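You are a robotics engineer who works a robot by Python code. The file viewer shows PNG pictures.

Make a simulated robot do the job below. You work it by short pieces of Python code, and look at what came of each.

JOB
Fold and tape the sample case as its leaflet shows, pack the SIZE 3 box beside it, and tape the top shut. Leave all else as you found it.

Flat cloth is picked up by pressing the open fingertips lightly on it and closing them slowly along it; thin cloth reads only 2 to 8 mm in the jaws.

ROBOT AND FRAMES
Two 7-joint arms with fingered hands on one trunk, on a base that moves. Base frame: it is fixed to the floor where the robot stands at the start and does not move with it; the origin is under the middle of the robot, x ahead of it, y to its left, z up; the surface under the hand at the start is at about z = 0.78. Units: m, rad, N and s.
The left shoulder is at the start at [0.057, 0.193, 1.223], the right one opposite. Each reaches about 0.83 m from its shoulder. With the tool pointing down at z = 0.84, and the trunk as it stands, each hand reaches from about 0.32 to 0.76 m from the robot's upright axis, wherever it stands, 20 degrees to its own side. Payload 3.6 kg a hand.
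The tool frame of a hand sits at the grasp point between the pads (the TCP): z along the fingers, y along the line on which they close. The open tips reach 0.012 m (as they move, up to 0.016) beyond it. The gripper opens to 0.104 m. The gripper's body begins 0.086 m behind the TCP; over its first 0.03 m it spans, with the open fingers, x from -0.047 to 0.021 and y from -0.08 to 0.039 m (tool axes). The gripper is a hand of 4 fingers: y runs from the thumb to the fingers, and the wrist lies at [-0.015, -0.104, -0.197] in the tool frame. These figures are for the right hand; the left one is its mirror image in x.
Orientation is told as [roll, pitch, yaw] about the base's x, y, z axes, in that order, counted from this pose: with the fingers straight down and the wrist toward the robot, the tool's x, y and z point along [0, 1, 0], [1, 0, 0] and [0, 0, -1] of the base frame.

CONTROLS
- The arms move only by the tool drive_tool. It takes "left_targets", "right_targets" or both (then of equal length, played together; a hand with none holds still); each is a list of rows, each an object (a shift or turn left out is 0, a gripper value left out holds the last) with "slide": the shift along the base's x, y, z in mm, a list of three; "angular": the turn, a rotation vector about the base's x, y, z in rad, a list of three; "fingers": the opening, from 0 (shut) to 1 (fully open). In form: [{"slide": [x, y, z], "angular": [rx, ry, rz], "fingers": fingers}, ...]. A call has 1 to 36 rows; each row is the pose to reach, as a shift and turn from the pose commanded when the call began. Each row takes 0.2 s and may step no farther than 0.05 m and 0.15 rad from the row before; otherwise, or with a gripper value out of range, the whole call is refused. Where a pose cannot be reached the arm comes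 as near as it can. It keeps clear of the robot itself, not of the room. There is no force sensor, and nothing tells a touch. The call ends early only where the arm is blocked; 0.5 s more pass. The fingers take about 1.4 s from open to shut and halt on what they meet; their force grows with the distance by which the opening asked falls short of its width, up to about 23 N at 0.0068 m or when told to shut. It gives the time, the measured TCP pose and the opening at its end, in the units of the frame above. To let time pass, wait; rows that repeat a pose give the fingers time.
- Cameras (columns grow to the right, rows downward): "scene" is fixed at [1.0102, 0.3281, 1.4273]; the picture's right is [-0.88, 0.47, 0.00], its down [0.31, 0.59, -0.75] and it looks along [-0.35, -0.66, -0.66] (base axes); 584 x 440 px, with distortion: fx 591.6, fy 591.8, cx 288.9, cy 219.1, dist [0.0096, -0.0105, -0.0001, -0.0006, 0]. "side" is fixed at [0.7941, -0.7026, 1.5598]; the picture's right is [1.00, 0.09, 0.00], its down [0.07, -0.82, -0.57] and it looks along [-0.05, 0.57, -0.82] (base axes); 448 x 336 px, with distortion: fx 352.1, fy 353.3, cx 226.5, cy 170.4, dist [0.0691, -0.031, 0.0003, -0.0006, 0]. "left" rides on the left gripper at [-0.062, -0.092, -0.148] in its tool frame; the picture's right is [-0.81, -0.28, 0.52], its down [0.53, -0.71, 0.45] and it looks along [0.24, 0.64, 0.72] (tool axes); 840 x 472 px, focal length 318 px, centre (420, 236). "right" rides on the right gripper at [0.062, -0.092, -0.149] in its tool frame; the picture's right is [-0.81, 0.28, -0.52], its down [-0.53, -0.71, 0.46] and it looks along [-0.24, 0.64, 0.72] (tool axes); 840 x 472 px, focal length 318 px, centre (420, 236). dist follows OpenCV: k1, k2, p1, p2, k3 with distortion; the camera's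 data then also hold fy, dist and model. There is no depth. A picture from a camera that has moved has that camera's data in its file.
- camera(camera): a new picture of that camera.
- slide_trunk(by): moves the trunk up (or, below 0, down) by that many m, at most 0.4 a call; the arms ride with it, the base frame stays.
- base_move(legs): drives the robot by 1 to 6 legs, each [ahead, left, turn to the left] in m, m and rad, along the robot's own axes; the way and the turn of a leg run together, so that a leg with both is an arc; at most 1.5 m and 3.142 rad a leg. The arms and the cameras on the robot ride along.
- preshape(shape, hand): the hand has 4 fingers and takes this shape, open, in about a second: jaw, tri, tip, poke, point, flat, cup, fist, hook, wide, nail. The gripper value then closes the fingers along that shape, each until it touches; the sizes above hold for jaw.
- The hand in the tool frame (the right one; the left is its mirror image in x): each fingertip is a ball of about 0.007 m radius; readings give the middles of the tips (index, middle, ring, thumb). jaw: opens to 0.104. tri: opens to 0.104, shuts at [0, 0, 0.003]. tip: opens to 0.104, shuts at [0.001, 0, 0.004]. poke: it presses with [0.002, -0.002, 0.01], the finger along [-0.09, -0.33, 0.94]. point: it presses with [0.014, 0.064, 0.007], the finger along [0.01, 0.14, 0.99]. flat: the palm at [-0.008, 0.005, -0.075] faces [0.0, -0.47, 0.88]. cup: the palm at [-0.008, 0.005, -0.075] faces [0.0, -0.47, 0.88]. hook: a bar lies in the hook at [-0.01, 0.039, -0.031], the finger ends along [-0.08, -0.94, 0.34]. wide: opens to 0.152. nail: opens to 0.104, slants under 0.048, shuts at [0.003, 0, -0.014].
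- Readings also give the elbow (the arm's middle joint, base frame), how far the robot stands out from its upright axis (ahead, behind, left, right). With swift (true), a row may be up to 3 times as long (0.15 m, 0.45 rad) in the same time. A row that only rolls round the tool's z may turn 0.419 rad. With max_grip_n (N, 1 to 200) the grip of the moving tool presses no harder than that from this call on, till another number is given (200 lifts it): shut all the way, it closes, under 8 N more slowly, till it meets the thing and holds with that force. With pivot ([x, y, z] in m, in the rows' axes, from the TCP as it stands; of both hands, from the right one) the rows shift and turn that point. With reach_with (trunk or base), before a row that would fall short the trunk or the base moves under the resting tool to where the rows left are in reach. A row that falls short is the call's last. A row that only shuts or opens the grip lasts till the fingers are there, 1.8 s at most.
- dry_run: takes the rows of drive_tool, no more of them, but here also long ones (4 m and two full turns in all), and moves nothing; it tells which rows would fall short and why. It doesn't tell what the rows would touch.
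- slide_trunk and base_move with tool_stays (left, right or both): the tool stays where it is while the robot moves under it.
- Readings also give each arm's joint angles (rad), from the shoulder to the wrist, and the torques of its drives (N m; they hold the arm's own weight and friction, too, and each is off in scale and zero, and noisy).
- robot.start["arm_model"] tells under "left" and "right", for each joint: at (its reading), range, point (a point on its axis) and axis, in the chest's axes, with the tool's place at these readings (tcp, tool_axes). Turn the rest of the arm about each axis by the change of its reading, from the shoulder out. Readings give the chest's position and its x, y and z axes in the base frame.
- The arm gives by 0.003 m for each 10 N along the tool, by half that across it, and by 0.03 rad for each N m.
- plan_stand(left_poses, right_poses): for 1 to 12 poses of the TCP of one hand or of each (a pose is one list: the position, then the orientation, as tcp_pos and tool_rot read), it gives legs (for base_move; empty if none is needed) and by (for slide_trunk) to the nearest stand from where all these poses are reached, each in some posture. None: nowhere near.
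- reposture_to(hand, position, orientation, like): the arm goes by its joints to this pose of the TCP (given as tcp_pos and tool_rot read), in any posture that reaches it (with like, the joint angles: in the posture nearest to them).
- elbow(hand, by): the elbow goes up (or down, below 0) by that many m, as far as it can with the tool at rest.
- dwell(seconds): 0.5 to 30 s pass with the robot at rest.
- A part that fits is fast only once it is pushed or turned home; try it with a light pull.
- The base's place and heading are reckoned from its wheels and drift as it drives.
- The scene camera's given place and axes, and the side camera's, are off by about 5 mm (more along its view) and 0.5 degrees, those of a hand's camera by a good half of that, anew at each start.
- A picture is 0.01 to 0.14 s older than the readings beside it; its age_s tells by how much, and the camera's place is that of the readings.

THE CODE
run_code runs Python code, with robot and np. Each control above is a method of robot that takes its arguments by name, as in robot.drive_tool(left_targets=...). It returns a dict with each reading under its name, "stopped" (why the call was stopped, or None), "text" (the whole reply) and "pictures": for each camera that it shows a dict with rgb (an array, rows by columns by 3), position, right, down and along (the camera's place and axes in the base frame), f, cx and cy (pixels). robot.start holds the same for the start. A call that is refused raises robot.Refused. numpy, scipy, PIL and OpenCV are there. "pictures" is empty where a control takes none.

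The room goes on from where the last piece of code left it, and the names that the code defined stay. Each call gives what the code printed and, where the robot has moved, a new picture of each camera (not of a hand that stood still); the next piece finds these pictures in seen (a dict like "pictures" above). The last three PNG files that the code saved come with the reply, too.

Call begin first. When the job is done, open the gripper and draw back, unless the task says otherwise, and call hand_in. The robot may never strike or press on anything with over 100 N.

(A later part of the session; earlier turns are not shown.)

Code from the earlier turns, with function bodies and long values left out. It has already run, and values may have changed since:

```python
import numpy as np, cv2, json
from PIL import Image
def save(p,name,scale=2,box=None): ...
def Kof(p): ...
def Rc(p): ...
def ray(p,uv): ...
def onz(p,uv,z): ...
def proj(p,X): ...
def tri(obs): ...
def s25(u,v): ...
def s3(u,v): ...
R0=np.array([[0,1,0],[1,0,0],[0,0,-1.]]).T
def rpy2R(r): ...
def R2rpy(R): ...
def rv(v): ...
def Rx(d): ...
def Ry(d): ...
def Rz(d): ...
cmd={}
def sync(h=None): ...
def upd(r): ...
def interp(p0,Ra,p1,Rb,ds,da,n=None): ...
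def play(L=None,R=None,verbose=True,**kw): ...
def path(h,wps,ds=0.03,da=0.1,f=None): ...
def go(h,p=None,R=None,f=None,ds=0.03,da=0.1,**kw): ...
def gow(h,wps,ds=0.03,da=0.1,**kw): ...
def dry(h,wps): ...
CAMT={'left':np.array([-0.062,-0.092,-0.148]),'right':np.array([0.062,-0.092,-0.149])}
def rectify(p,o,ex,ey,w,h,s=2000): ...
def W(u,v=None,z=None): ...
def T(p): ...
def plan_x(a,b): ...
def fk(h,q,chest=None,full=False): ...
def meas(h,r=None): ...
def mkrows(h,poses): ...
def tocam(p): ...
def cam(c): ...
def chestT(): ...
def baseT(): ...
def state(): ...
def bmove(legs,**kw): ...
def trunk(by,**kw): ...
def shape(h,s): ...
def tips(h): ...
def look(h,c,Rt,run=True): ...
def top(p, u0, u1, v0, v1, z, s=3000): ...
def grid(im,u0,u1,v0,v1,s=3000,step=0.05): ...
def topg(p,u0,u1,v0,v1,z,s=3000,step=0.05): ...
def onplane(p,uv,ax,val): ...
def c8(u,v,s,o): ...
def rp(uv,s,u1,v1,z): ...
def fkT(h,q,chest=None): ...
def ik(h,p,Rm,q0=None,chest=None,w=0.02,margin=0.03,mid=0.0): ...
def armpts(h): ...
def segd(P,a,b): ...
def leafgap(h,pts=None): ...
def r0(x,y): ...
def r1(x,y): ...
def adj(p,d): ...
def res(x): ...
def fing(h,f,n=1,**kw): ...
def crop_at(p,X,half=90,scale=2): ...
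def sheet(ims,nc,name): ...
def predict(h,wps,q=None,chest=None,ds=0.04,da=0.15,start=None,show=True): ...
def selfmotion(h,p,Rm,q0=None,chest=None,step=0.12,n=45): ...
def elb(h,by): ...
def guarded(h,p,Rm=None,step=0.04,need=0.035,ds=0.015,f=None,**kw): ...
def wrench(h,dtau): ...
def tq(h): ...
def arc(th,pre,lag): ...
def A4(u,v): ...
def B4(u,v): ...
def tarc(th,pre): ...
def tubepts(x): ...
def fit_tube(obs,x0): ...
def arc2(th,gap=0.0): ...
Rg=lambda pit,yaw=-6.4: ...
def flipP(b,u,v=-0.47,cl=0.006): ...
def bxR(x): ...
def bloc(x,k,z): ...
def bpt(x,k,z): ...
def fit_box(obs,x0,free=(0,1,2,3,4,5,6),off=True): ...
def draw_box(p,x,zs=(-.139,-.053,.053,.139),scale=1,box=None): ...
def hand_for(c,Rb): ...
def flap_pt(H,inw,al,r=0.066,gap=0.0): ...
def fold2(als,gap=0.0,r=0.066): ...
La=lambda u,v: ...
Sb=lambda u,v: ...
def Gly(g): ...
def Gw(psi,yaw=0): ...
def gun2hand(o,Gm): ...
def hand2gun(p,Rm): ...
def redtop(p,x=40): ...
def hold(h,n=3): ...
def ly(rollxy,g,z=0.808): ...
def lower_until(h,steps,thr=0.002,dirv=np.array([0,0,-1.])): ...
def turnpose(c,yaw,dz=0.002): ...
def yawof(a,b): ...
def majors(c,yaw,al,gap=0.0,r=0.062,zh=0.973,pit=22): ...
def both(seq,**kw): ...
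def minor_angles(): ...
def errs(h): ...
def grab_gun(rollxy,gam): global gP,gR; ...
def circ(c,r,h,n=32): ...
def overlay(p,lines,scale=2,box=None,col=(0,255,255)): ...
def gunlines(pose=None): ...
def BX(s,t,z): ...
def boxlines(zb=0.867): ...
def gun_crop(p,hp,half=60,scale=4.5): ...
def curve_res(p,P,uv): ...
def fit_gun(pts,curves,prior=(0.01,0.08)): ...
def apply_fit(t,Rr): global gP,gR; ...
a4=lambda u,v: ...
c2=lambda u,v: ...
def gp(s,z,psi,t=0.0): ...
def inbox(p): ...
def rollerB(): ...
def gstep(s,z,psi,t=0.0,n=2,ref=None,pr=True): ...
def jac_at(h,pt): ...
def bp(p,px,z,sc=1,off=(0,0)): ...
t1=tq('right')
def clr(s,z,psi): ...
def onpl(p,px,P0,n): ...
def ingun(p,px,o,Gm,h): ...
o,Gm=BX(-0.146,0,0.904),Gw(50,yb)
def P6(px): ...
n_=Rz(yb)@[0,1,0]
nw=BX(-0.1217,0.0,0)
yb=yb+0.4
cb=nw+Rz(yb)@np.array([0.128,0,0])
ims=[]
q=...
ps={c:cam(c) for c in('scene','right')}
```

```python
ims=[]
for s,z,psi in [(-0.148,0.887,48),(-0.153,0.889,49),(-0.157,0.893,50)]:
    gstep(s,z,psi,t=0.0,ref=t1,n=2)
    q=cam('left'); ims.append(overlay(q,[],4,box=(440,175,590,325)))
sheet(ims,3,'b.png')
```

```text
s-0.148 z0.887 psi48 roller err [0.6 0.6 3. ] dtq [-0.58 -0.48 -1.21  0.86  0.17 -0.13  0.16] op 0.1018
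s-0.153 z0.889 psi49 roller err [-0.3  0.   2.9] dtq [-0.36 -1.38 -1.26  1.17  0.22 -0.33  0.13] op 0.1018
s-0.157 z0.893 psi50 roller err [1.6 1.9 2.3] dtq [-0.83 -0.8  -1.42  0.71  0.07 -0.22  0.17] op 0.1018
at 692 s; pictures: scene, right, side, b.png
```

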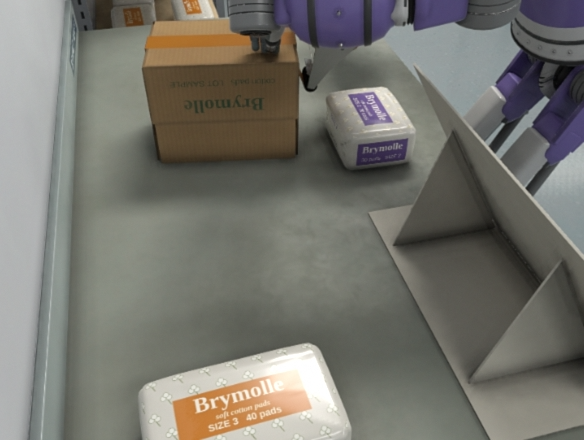

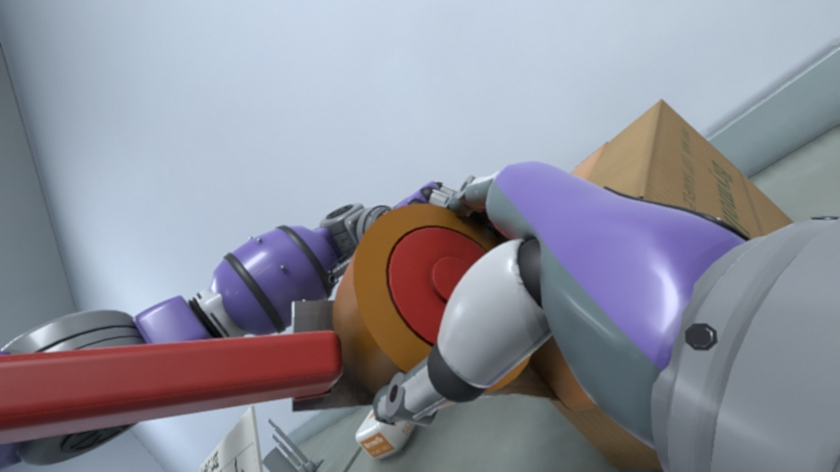

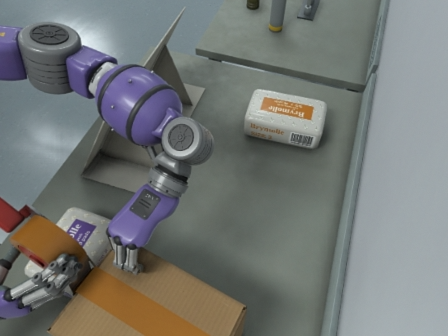

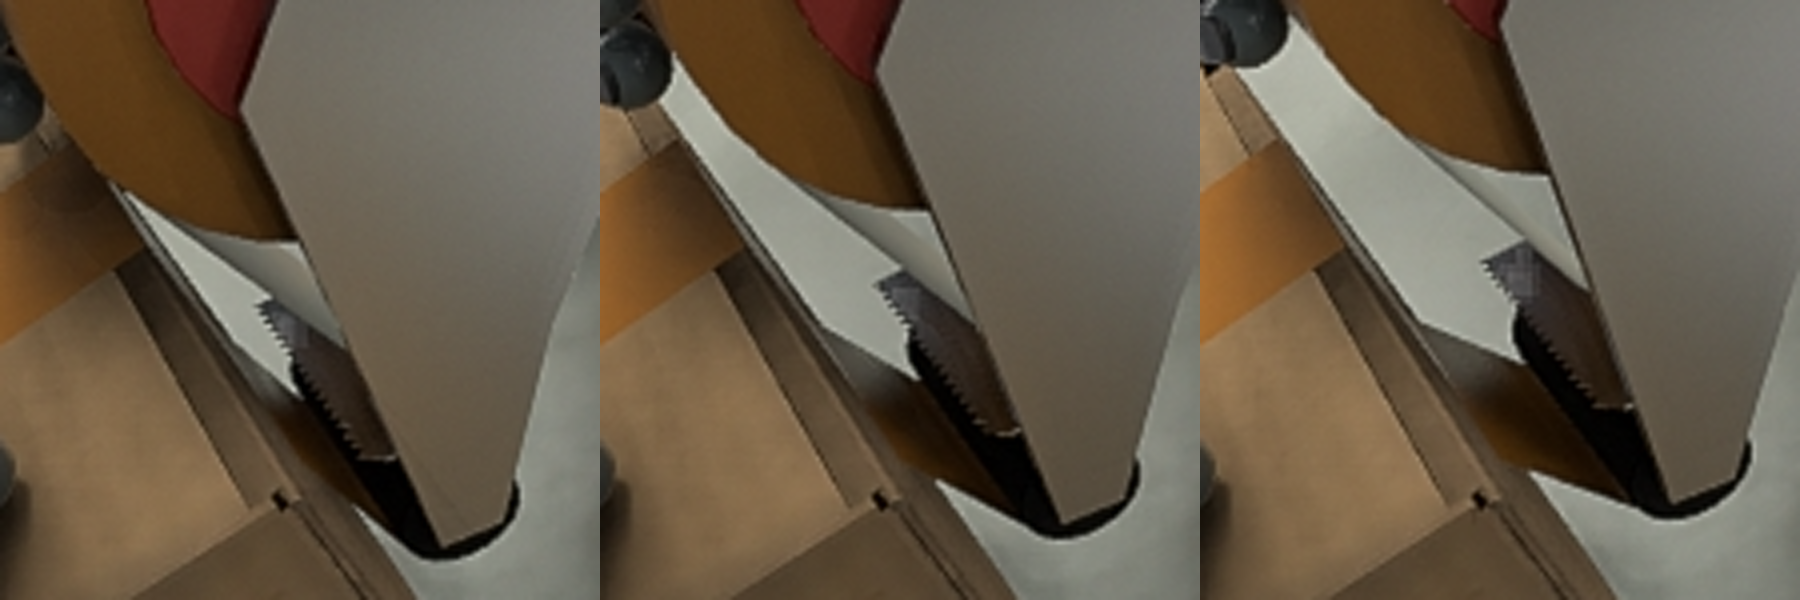

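```python
ims=[]
for s,z,psi in [(-0.152,0.905,49),(-0.146,0.915,47),(-0.142,0.918,45),(-0.141,0.919,42),(-0.141,0.920,40)]:
    gstep(s,z,psi,t=0.0,ref=t1,n=2)
    q=cam('left'); ims.append(overlay(q,[],4,box=(440,175,590,325)))
ims.append(overlay(q,gunlines()+boxlines(),4,box=(440,175,590,325)))
sheet(ims,3,'b.png')
```

```text
s-0.152 z0.905 psi49 roller err [1.7 0.7 1.8] dtq [-0.47 -1.12 -1.31  1.09  0.24 -0.41  0.13] op 0.1018
s-0.146 z0.915 psi47 roller err [0.  1.4 0.4] dtq [-0.19 -0.21 -0.56  1.07  0.26 -0.27  0.12] op 0.1018
s-0.142 z0.918 psi45 roller err [1.5 1.4 1.6] dtq [ 0.11 -0.28 -0.5   0.62  0.16 -0.35  0.13] op 0.1013
s-0.141 z0.919 psi42 roller err [2.  0.4 2.1] dtq [ 0.67 -0.89 -0.22 -0.18  0.28 -0.22  0.06] op 0.101
s-0.141 z0.920 psi40 roller err [0.8 0.1 0.3] dtq [ 0.62  0.24  0.31 -0.68  0.22 -0.04  0.06] op 0.1007
at 697 s; pictures: scene, right, side, b.png
```

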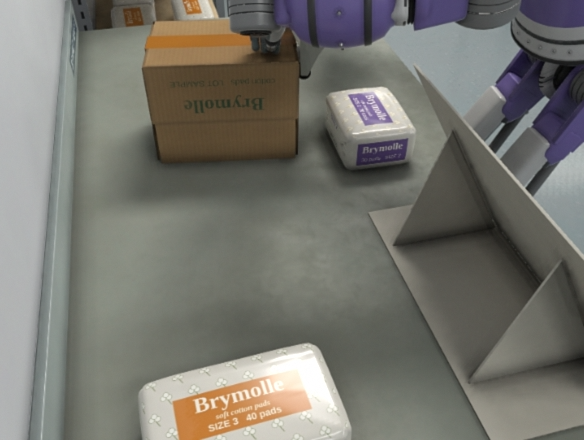

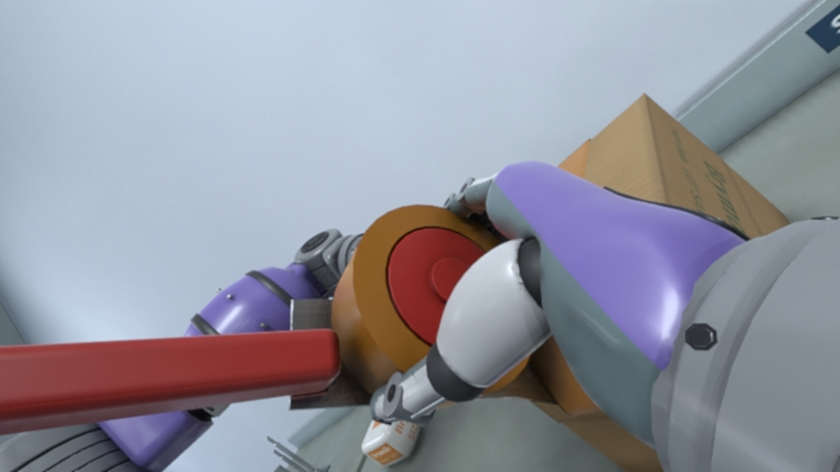

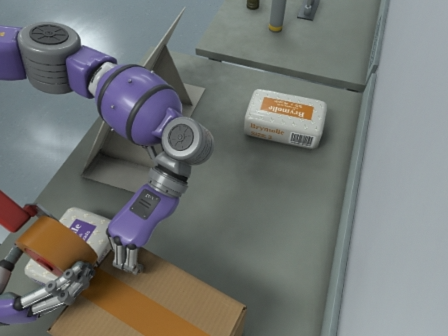

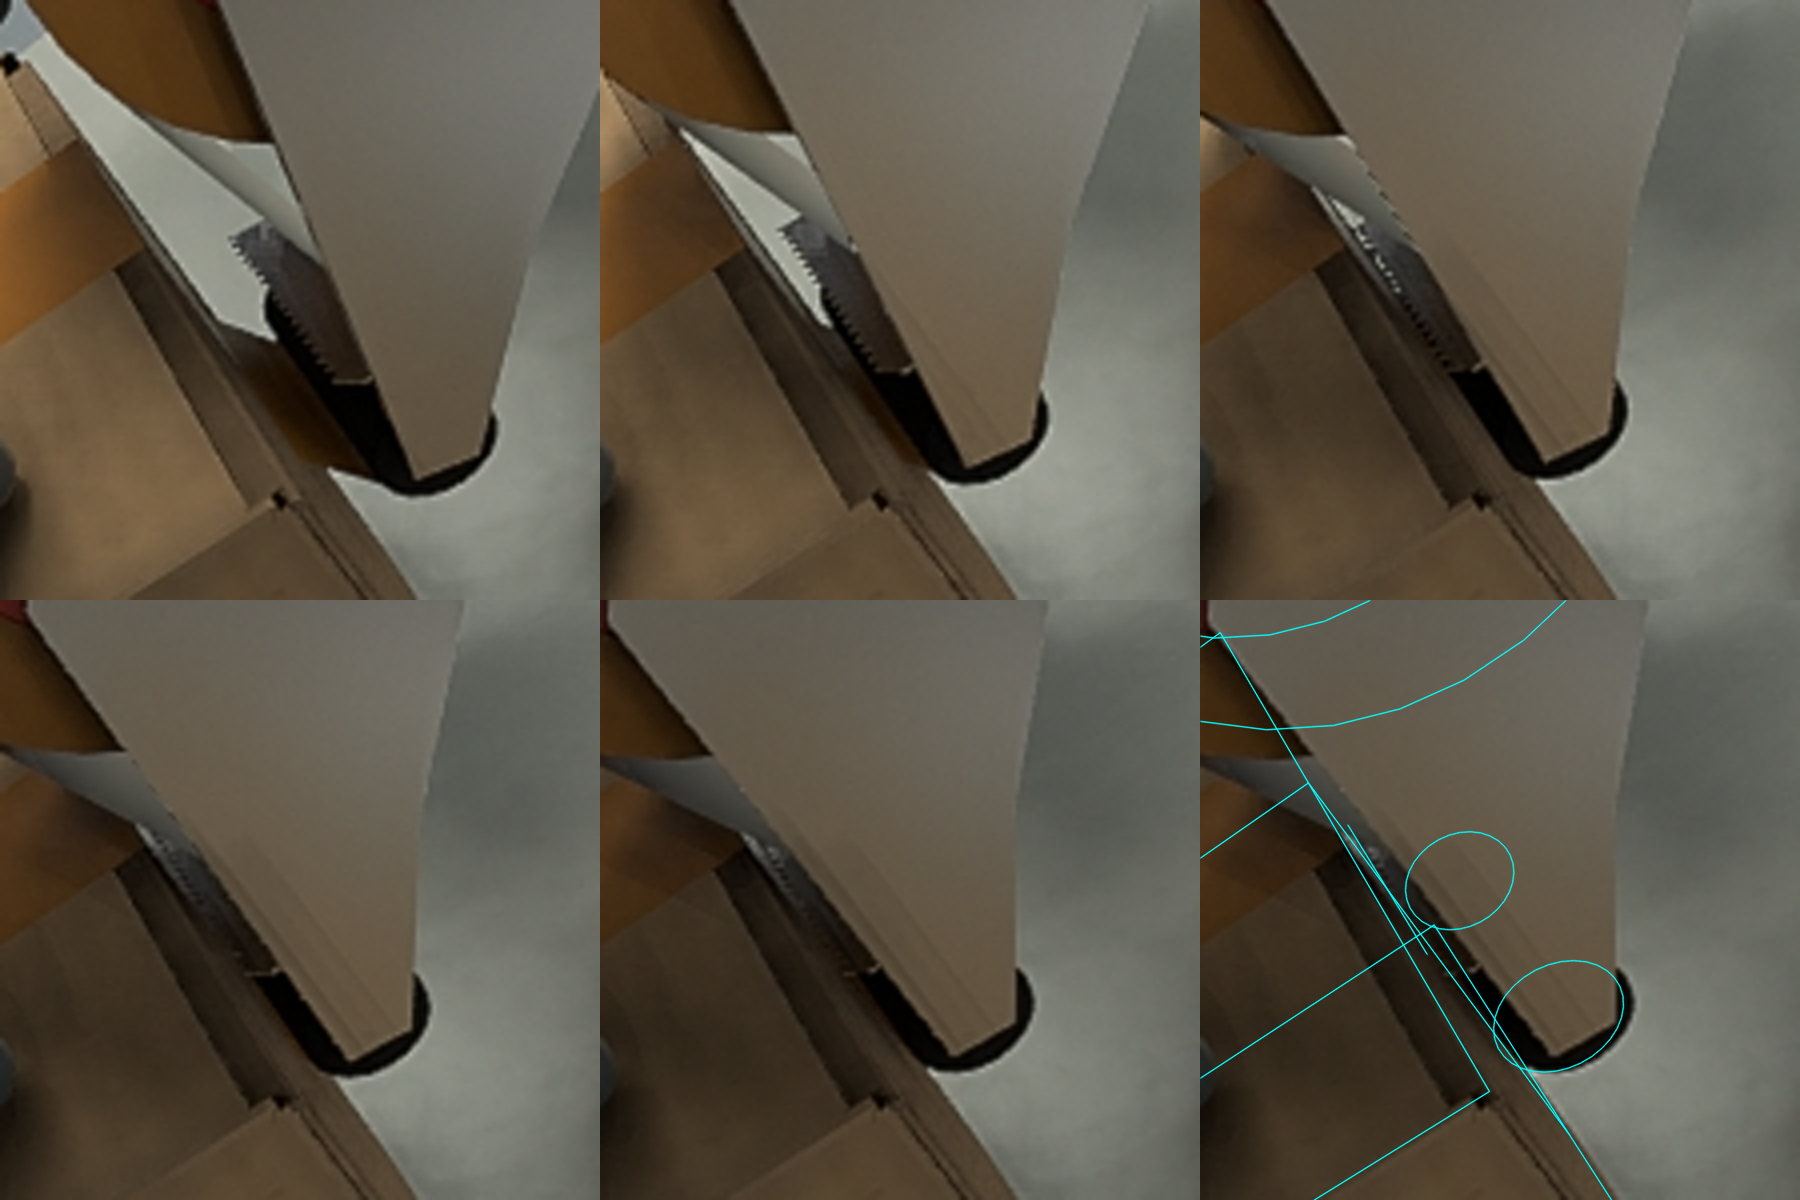

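```python
ims=[]
for s,z,psi in [(-0.141,0.916,41),(-0.146,0.914,43),(-0.152,0.910,46),(-0.157,0.906,48)]:
    gstep(s,z,psi,t=0.0,ref=t1,n=2)
    q=cam('left'); ims.append(overlay(q,[],5,box=(440,175,590,325)))
sheet(ims,2,'b.png')
```

```text
s-0.141 z0.916 psi41 roller err [-0.1 -0.5  1.4] dtq [-0.14 -0.42 -0.51 -1.27  0.14 -0.11  0.07] op 0.1005
s-0.146 z0.914 psi43 roller err [2.2 0.4 2.5] dtq [ 0.06 -1.12 -0.29  0.39  0.1  -0.34  0.17] op 0.1004
s-0.152 z0.910 psi46 roller err [1.1 1.  2. ] dtq [-0.5  -0.23 -1.05  1.17  0.14 -0.34  0.15] op 0.1013
s-0.157 z0.906 psi48 roller err [-0.4  0.8  1.7] dtq [-0.21  0.14 -0.68  0.51  0.05 -0.43  0.19] op 0.1012
at 700 s; pictures: scene, right, side, b.png
```

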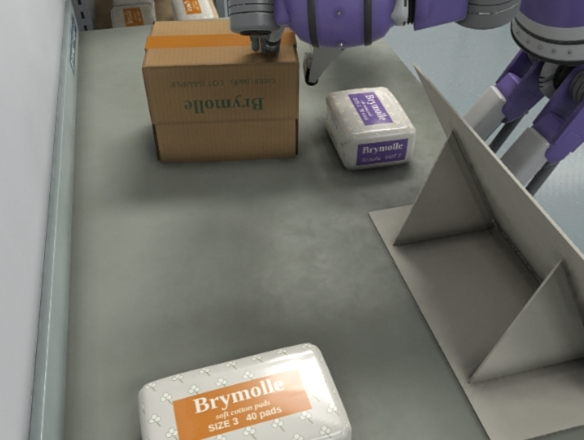

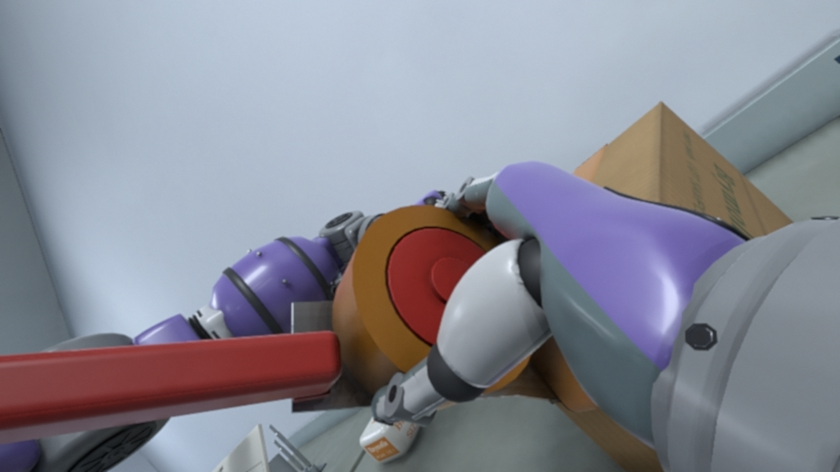

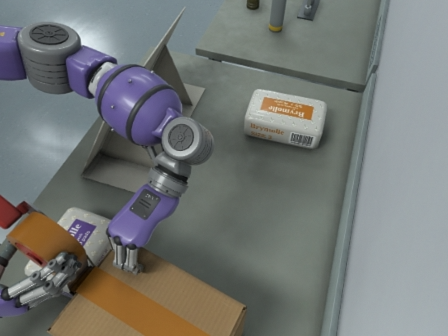

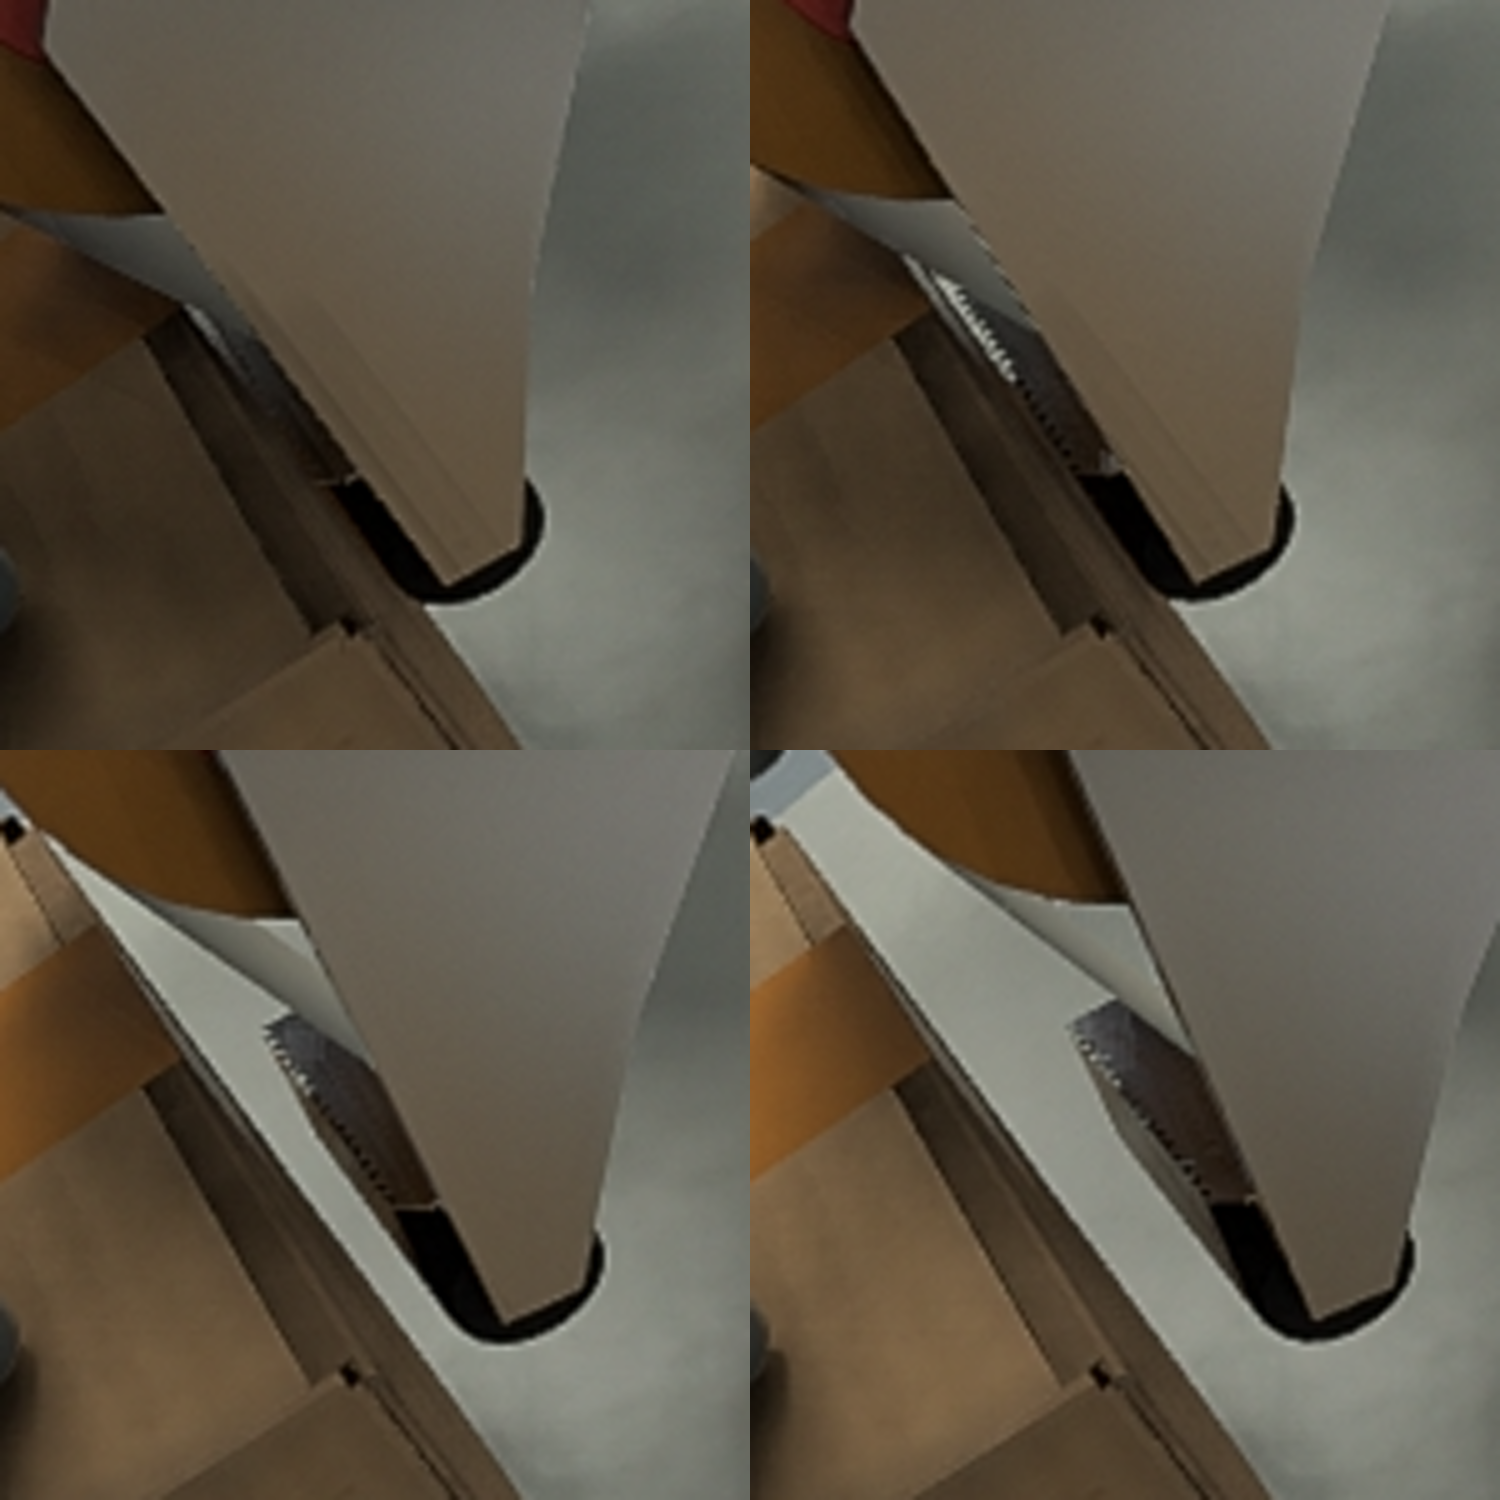

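```python
gow('right',[gp(-0.175,0.915,50),gp(-0.18,0.97,50),gp(-0.17,1.02,50,t=-0.03)],ds=0.015,da=0.06)
Ge=Gw(50,yb)
predict('right',[gun2hand([0.70,-0.62,1.02],Gw(50))])
gow('right',[gun2hand([0.72,-0.62,1.02],Gw(50))],ds=0.02,da=0.06)
go('left',BX(-0.08,0.066,0.995)*[0,0,1]+cmd['left'][0]*[1,1,0],ds=0.004)
go('left',cmd['left'][0]+[-0.02,-0.01,0.04],ds=0.015)
ps={c:cam(c) for c in('scene','left')}
Image.fromarray(overlay(ps['scene'],[],6,box=(100,0,360,170))).save('a.png'); state()
```

```text
right at [ 0.5641 -0.3829  1.1385] err mm [-0.1 -0.5  1.8] deg [ 0.2 -0.3  0.1] op 0.1013
right [ 0.6535 -0.6151  1.1367] err 0.000 q [ 1.77  1.28 -1.83  1.78  0.83  0.81  1.88] el [ 0.33 -0.92  1.2 ] wr [ 0.57 -0.81  1.07] leaf [0.575 0.426 0.26  0.428]
right at [ 0.6739 -0.6137  1.1379] err mm [0.4 1.4 1.2] deg [ 0.3 -0.1 -0.1] op 0.1013
left at [ 0.7079 -0.3184  0.9979] err mm [ 2.  -0.3  2.9] deg [-0.2 -0.1 -0.2] op 0.0001
left at [ 0.6863 -0.3281  1.039 ] err mm [0.4 0.1 4. ] deg [-0.  -0.2 -0.3] op 0.0001
left [ 0.6863 -0.3281  1.039 ] [   0.2  -22.  -103.1] op 0.0001 jaw q [ 1.77  0.7  -1.36  1.17  2.42 -1.39 -1.44] el [ 0.47 -0.06  1.18]
right [ 0.6748 -0.6144  1.1372] [ 94.8 -20.1  -0.3] op 0.1013 wide q [ 1.8   1.22 -1.85  1.7   0.84  0.83  1.9 ] el [ 0.35 -0.91  1.19]
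t 707.9 base [ 0.1594 -0.4383  0.0016] chest [ 0.1969 -0.4387  1.2329] bow 22.7 trunk [-0.454, 0.082]
at 708 s; pictures: scene, right, left, side, a.png
```

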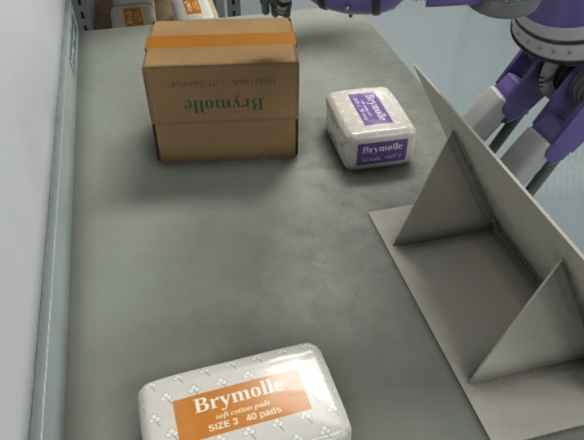

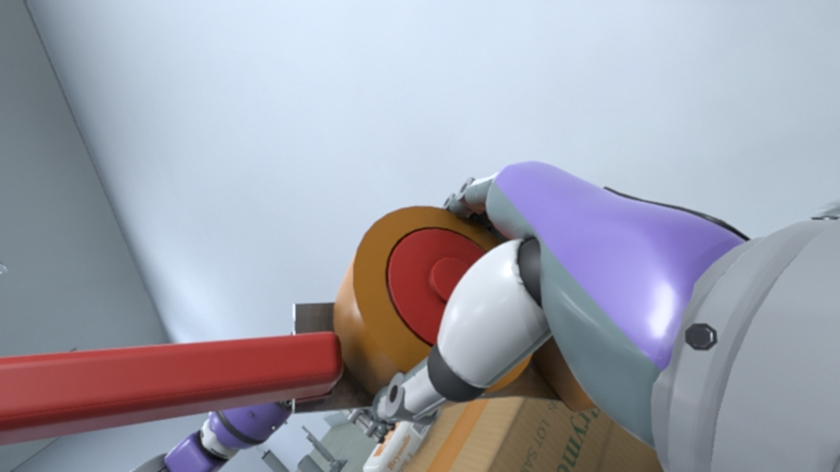

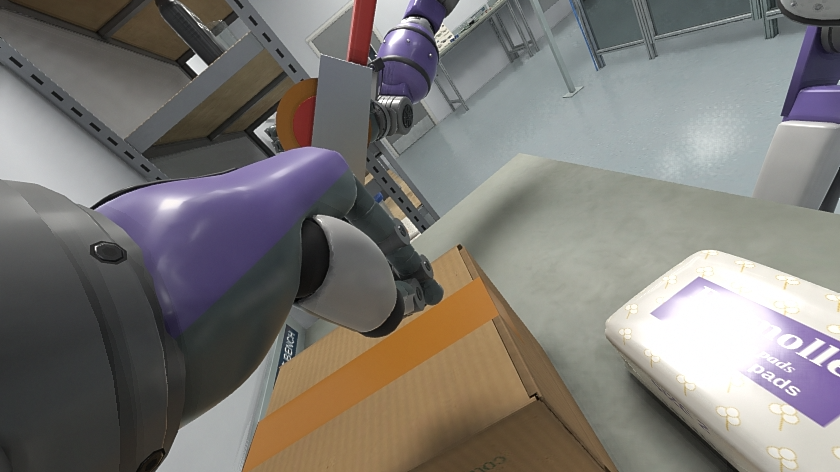

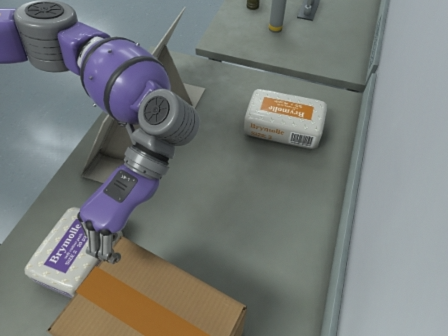

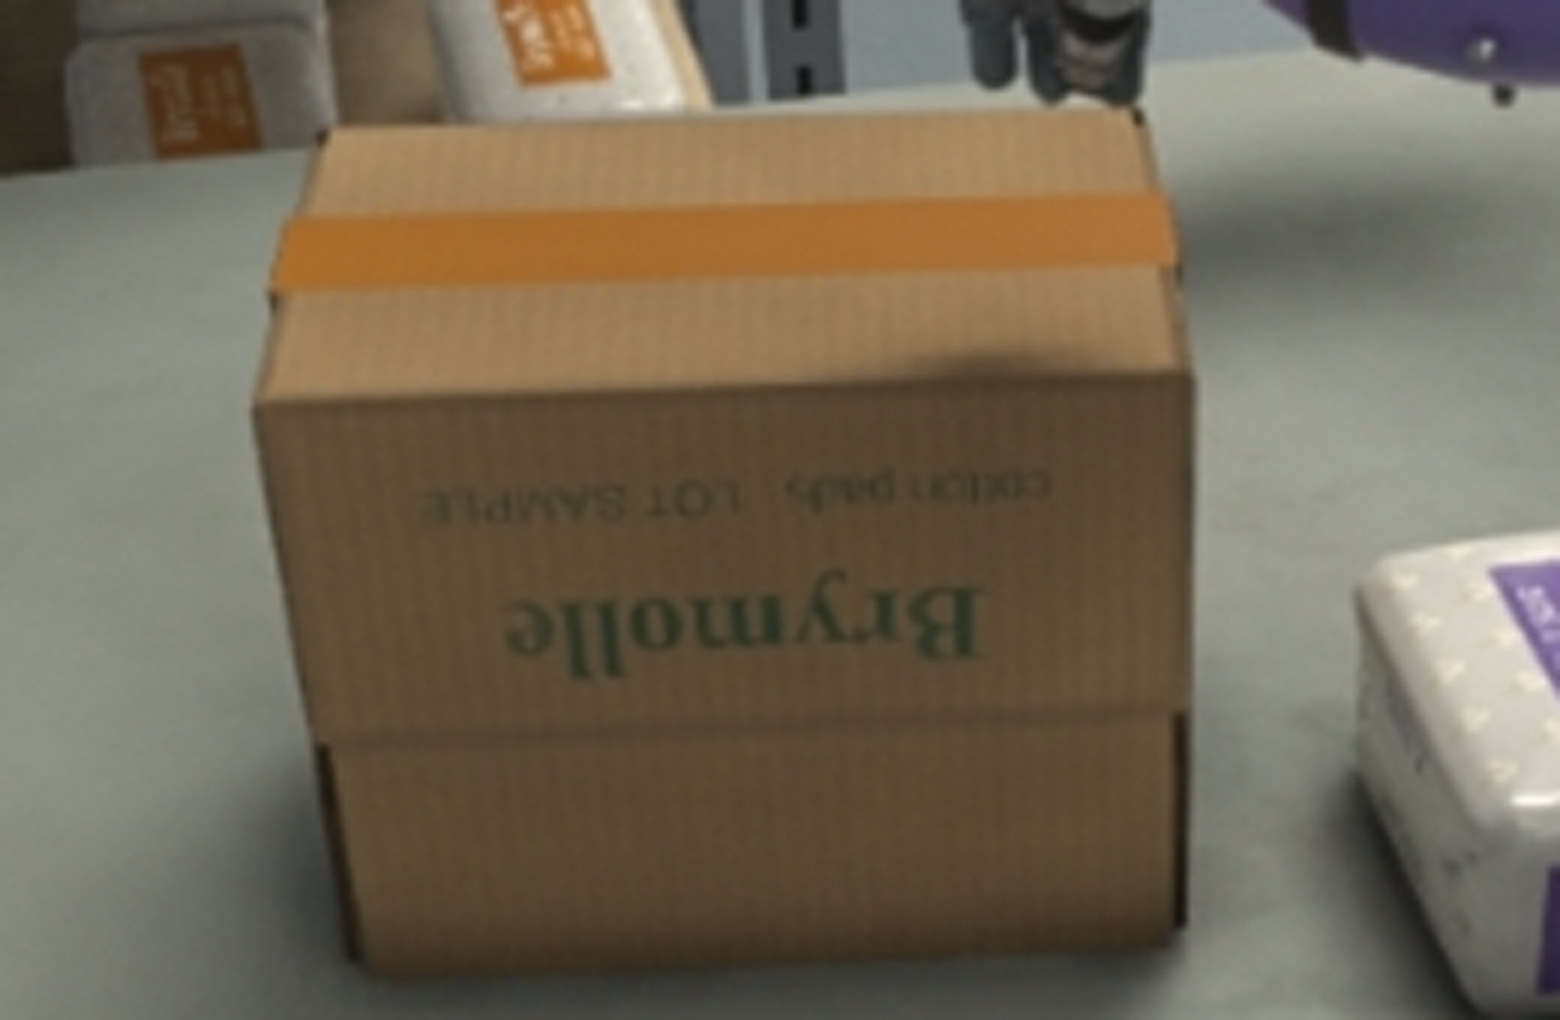

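```python
sync('left')
Rv=Rz(yb-60)@Ry(-10)@R0; pv=BX(-0.27,0.10,1.17)-Rv@CAMT['left']; print(pv)
predict('left',[(pv,Rv)])
guarded('left',pv,Rv)
q=cam('left'); Image.fromarray(overlay(q,boxlines(),2)).save('b.png')
```

```text
[ 0.6307 -0.3372  1.0402]
left [ 0.6307 -0.3372  1.0402] err 0.000 q [ 1.98  1.04 -1.61  1.96  1.87 -0.76 -0.43] el [0.4  0.01 1.23] wr [ 0.6  -0.2   1.22] leaf [0.112 0.083 0.128 0.114]
left at [ 0.6333 -0.3391  1.0403] gap [0.173 0.116 0.131 0.153] q [ 1.96  1.03 -1.6   1.95  1.85 -0.77 -0.41]
at 711 s; pictures: scene, left, side, b.png
```

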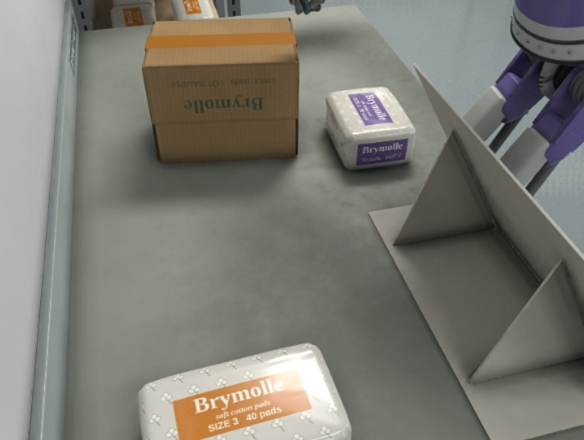

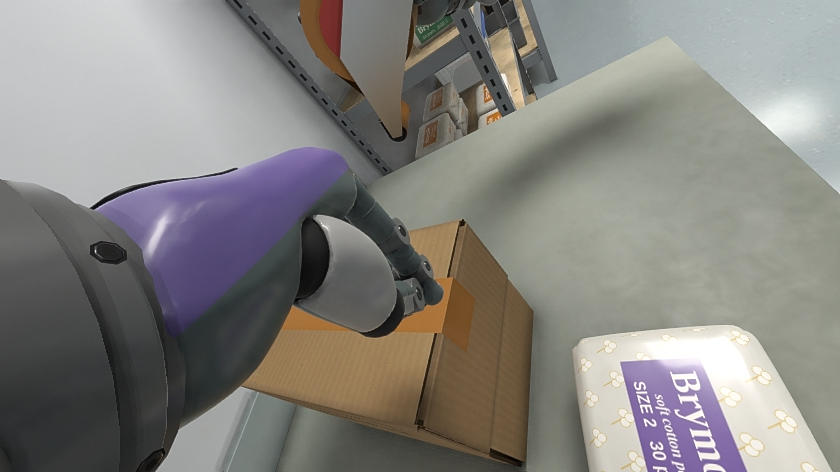

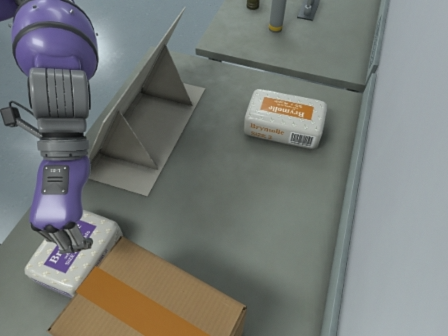

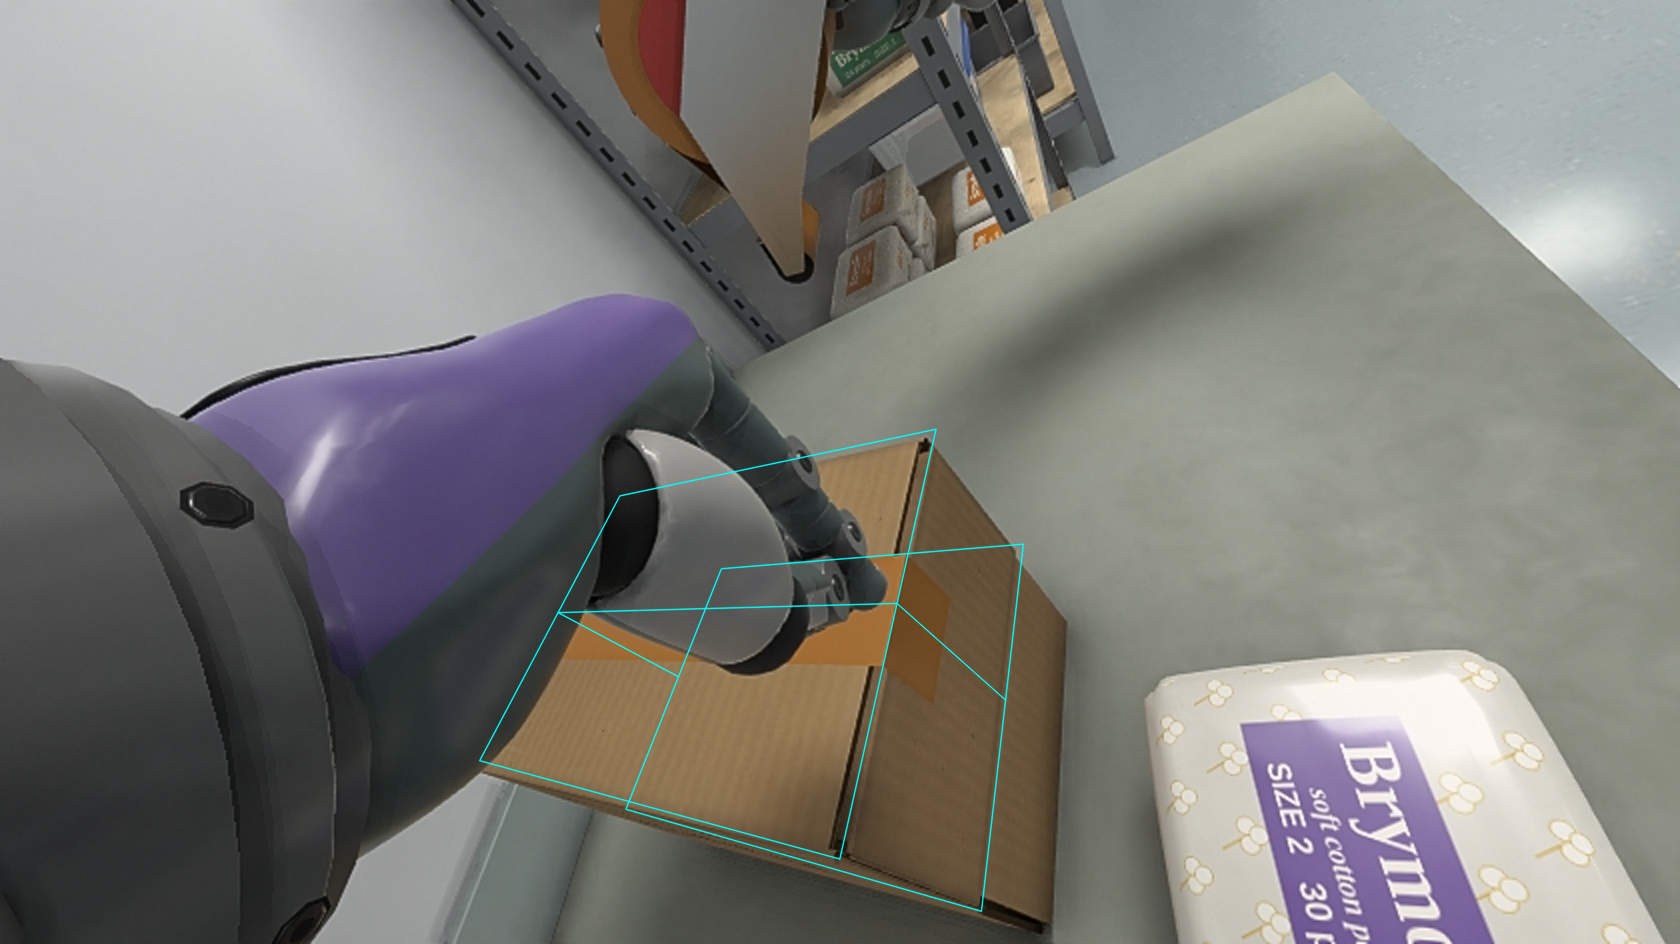

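```python
ns=Rz(yb)@[1,0,0]
for px in [(903,557),(882,667),(951,600),(935,704),(1012,553),(984,903)]:
    print(px,inbox(onpl(q,(np.array(px)+.5)/2-.5,BX(-0.128,0,0),ns)).round(4))
save(q,'b.png',7,box=(400,210,560,470))
```

```text
(903, 557) [-0.128  -0.0194  0.9776]
(882, 667) [-0.128   0.0263  0.9751]
(951, 600) [-0.128  -0.0213  0.9345]
(935, 704) [-0.128   0.0253  0.9328]
(1012, 553) [-0.128  -0.0769  0.8794]
(984, 903) [-0.128   0.0869  0.8649]
at 711 s; pictures: b.png
```

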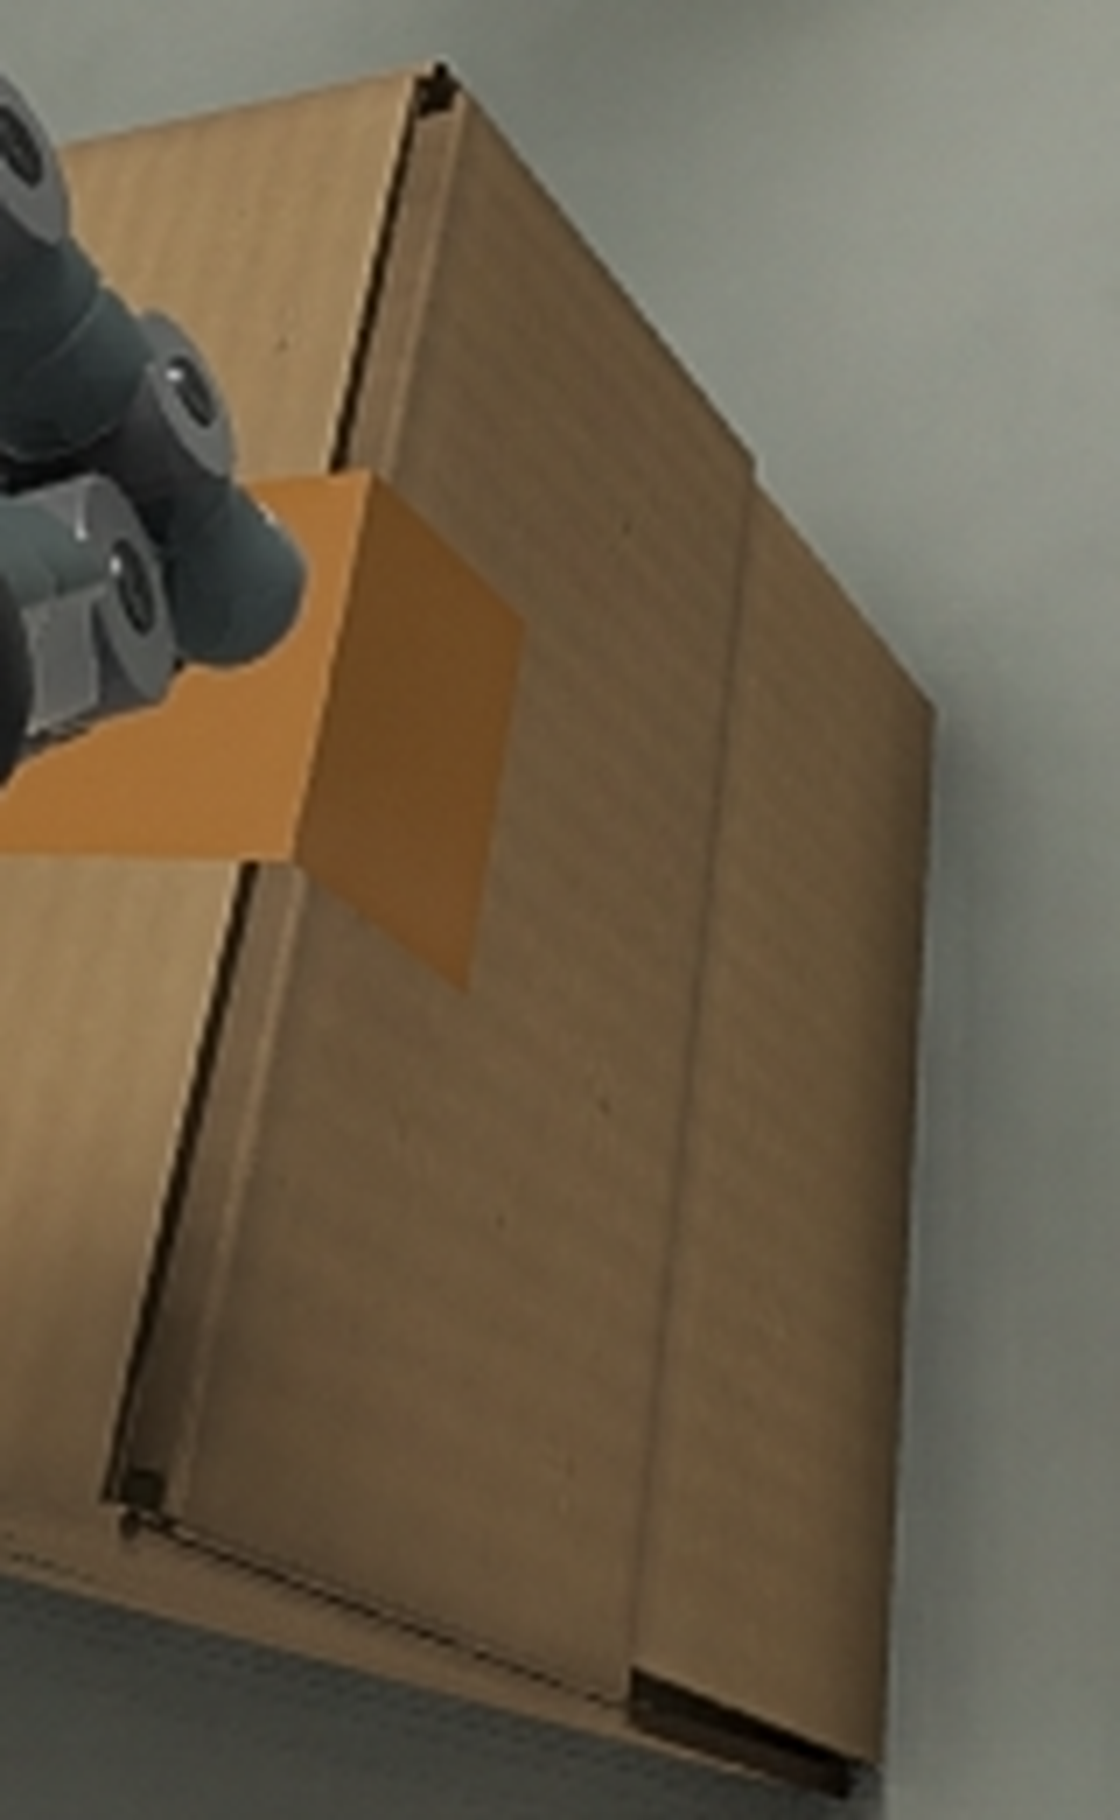

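```python
o,Gm=ly((0.751,-0.775),9)
wps=[gun2hand([0.76,-0.66,0.93],Gw(50)),gun2hand(o+[-0.03,0.01,0.15],Gm),gun2hand(o+[0,0,0.02],Gm)]
print(o,Gm.round(2)); predict('right',wps); dry('right',wps)
```

```text
[ 0.8668 -0.8174  0.808 ] [[ 0.99 -0.16  0.  ]
 [ 0.16  0.99  0.  ]
 [ 0.    0.    1.  ]]
right [ 0.7135 -0.6551  1.0467] err 0.000 q [ 1.63  1.   -1.91  1.22  0.82  1.14  1.96] el [ 0.39 -0.88  1.15] wr [ 0.63 -0.85  0.98] leaf [0.575 0.645 0.479 0.637]
right [ 0.7182 -0.766   0.9531] err 0.000 q [ 2.18  0.83 -2.37  0.99 -0.34  1.08  1.63] el [ 0.44 -0.85  1.25] wr [ 0.71 -0.87  1.15] leaf [0.575 0.683 0.517 0.674]
right [ 0.7482 -0.776   0.8231] err 0.015 q [ 1.72  0.57 -2.29  0.4  -0.1   1.19  1.36] el [ 0.48 -0.78  1.14] wr [ 0.74 -0.88  1.02] leaf [0.569 0.613 0.632 0.693]
right hand would fall short: row 3 (row 3: the arm is stretched; short by 0.03 m and 0.0 rad; the last pose is in reach with the trunk moved by -0.15 m; with reach_with the robot looks for a place from which the rows are in reach)
at 711 s; pictures: scene, side
```

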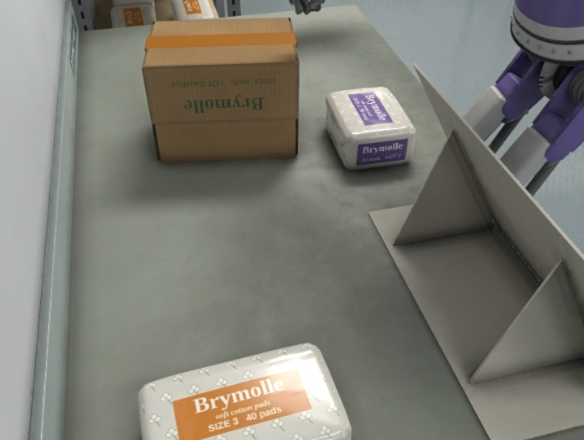

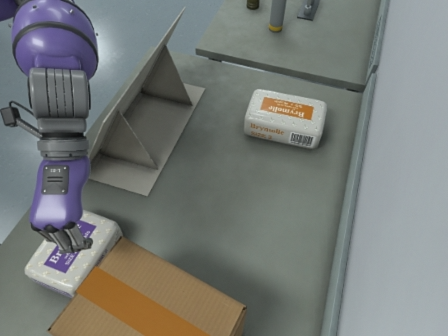

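```python
go('left',cmd['left'][0]+[0,0,0.03])
bmove([[0.06,-0.03,0]]); print(baseT())
predict('right',wps); r=dry('right',wps+[gun2hand(o,Gm)])
if 'every row' in r['text']:
    gow('right',wps[:2],ds=0.02,da=0.08)
    q=cam('right'); Image.fromarray(overlay(q,gunlines(),2)).save('b.png')
    q=cam('left'); Image.fromarray(overlay(q,gunlines(),2)).save('c.png')
```

```text
left at [ 0.6324 -0.3395  1.0707] err mm [ 1.7 -2.3  0.5] deg [0.  0.1 0.3] op 0.0001
[ 0.2181 -0.4686 -0.0014]
right [ 0.7135 -0.6551  1.0467] err 0.000 q [ 1.6   1.15 -1.91  1.56  0.86  1.03  1.76] el [ 0.42 -0.93  1.16] wr [ 0.63 -0.85  0.98] leaf [0.57  0.668 0.507 0.659]
right [ 0.7182 -0.766   0.9531] err 0.000 q [ 2.29  1.05 -2.31  1.44 -0.62  0.91  1.86] el [ 0.45 -0.92  1.26] wr [ 0.71 -0.87  1.15] leaf [0.57  0.697 0.517 0.674]
right [ 0.7482 -0.776   0.8231] err 0.000 q [ 1.83  0.84 -2.17  1.   -0.4   0.89  1.52] el [ 0.5  -0.88  1.18] wr [ 0.74 -0.88  1.02] leaf [0.57  0.703 0.632 0.693]
every row is in reach
right at [ 0.7173 -0.7669  0.9533] err mm [-0.8 -0.9  0.2] deg [-0.1  0.1  0. ] op 0.1012
at 719 s; pictures: scene, right, left, side, b.png, c.png
```

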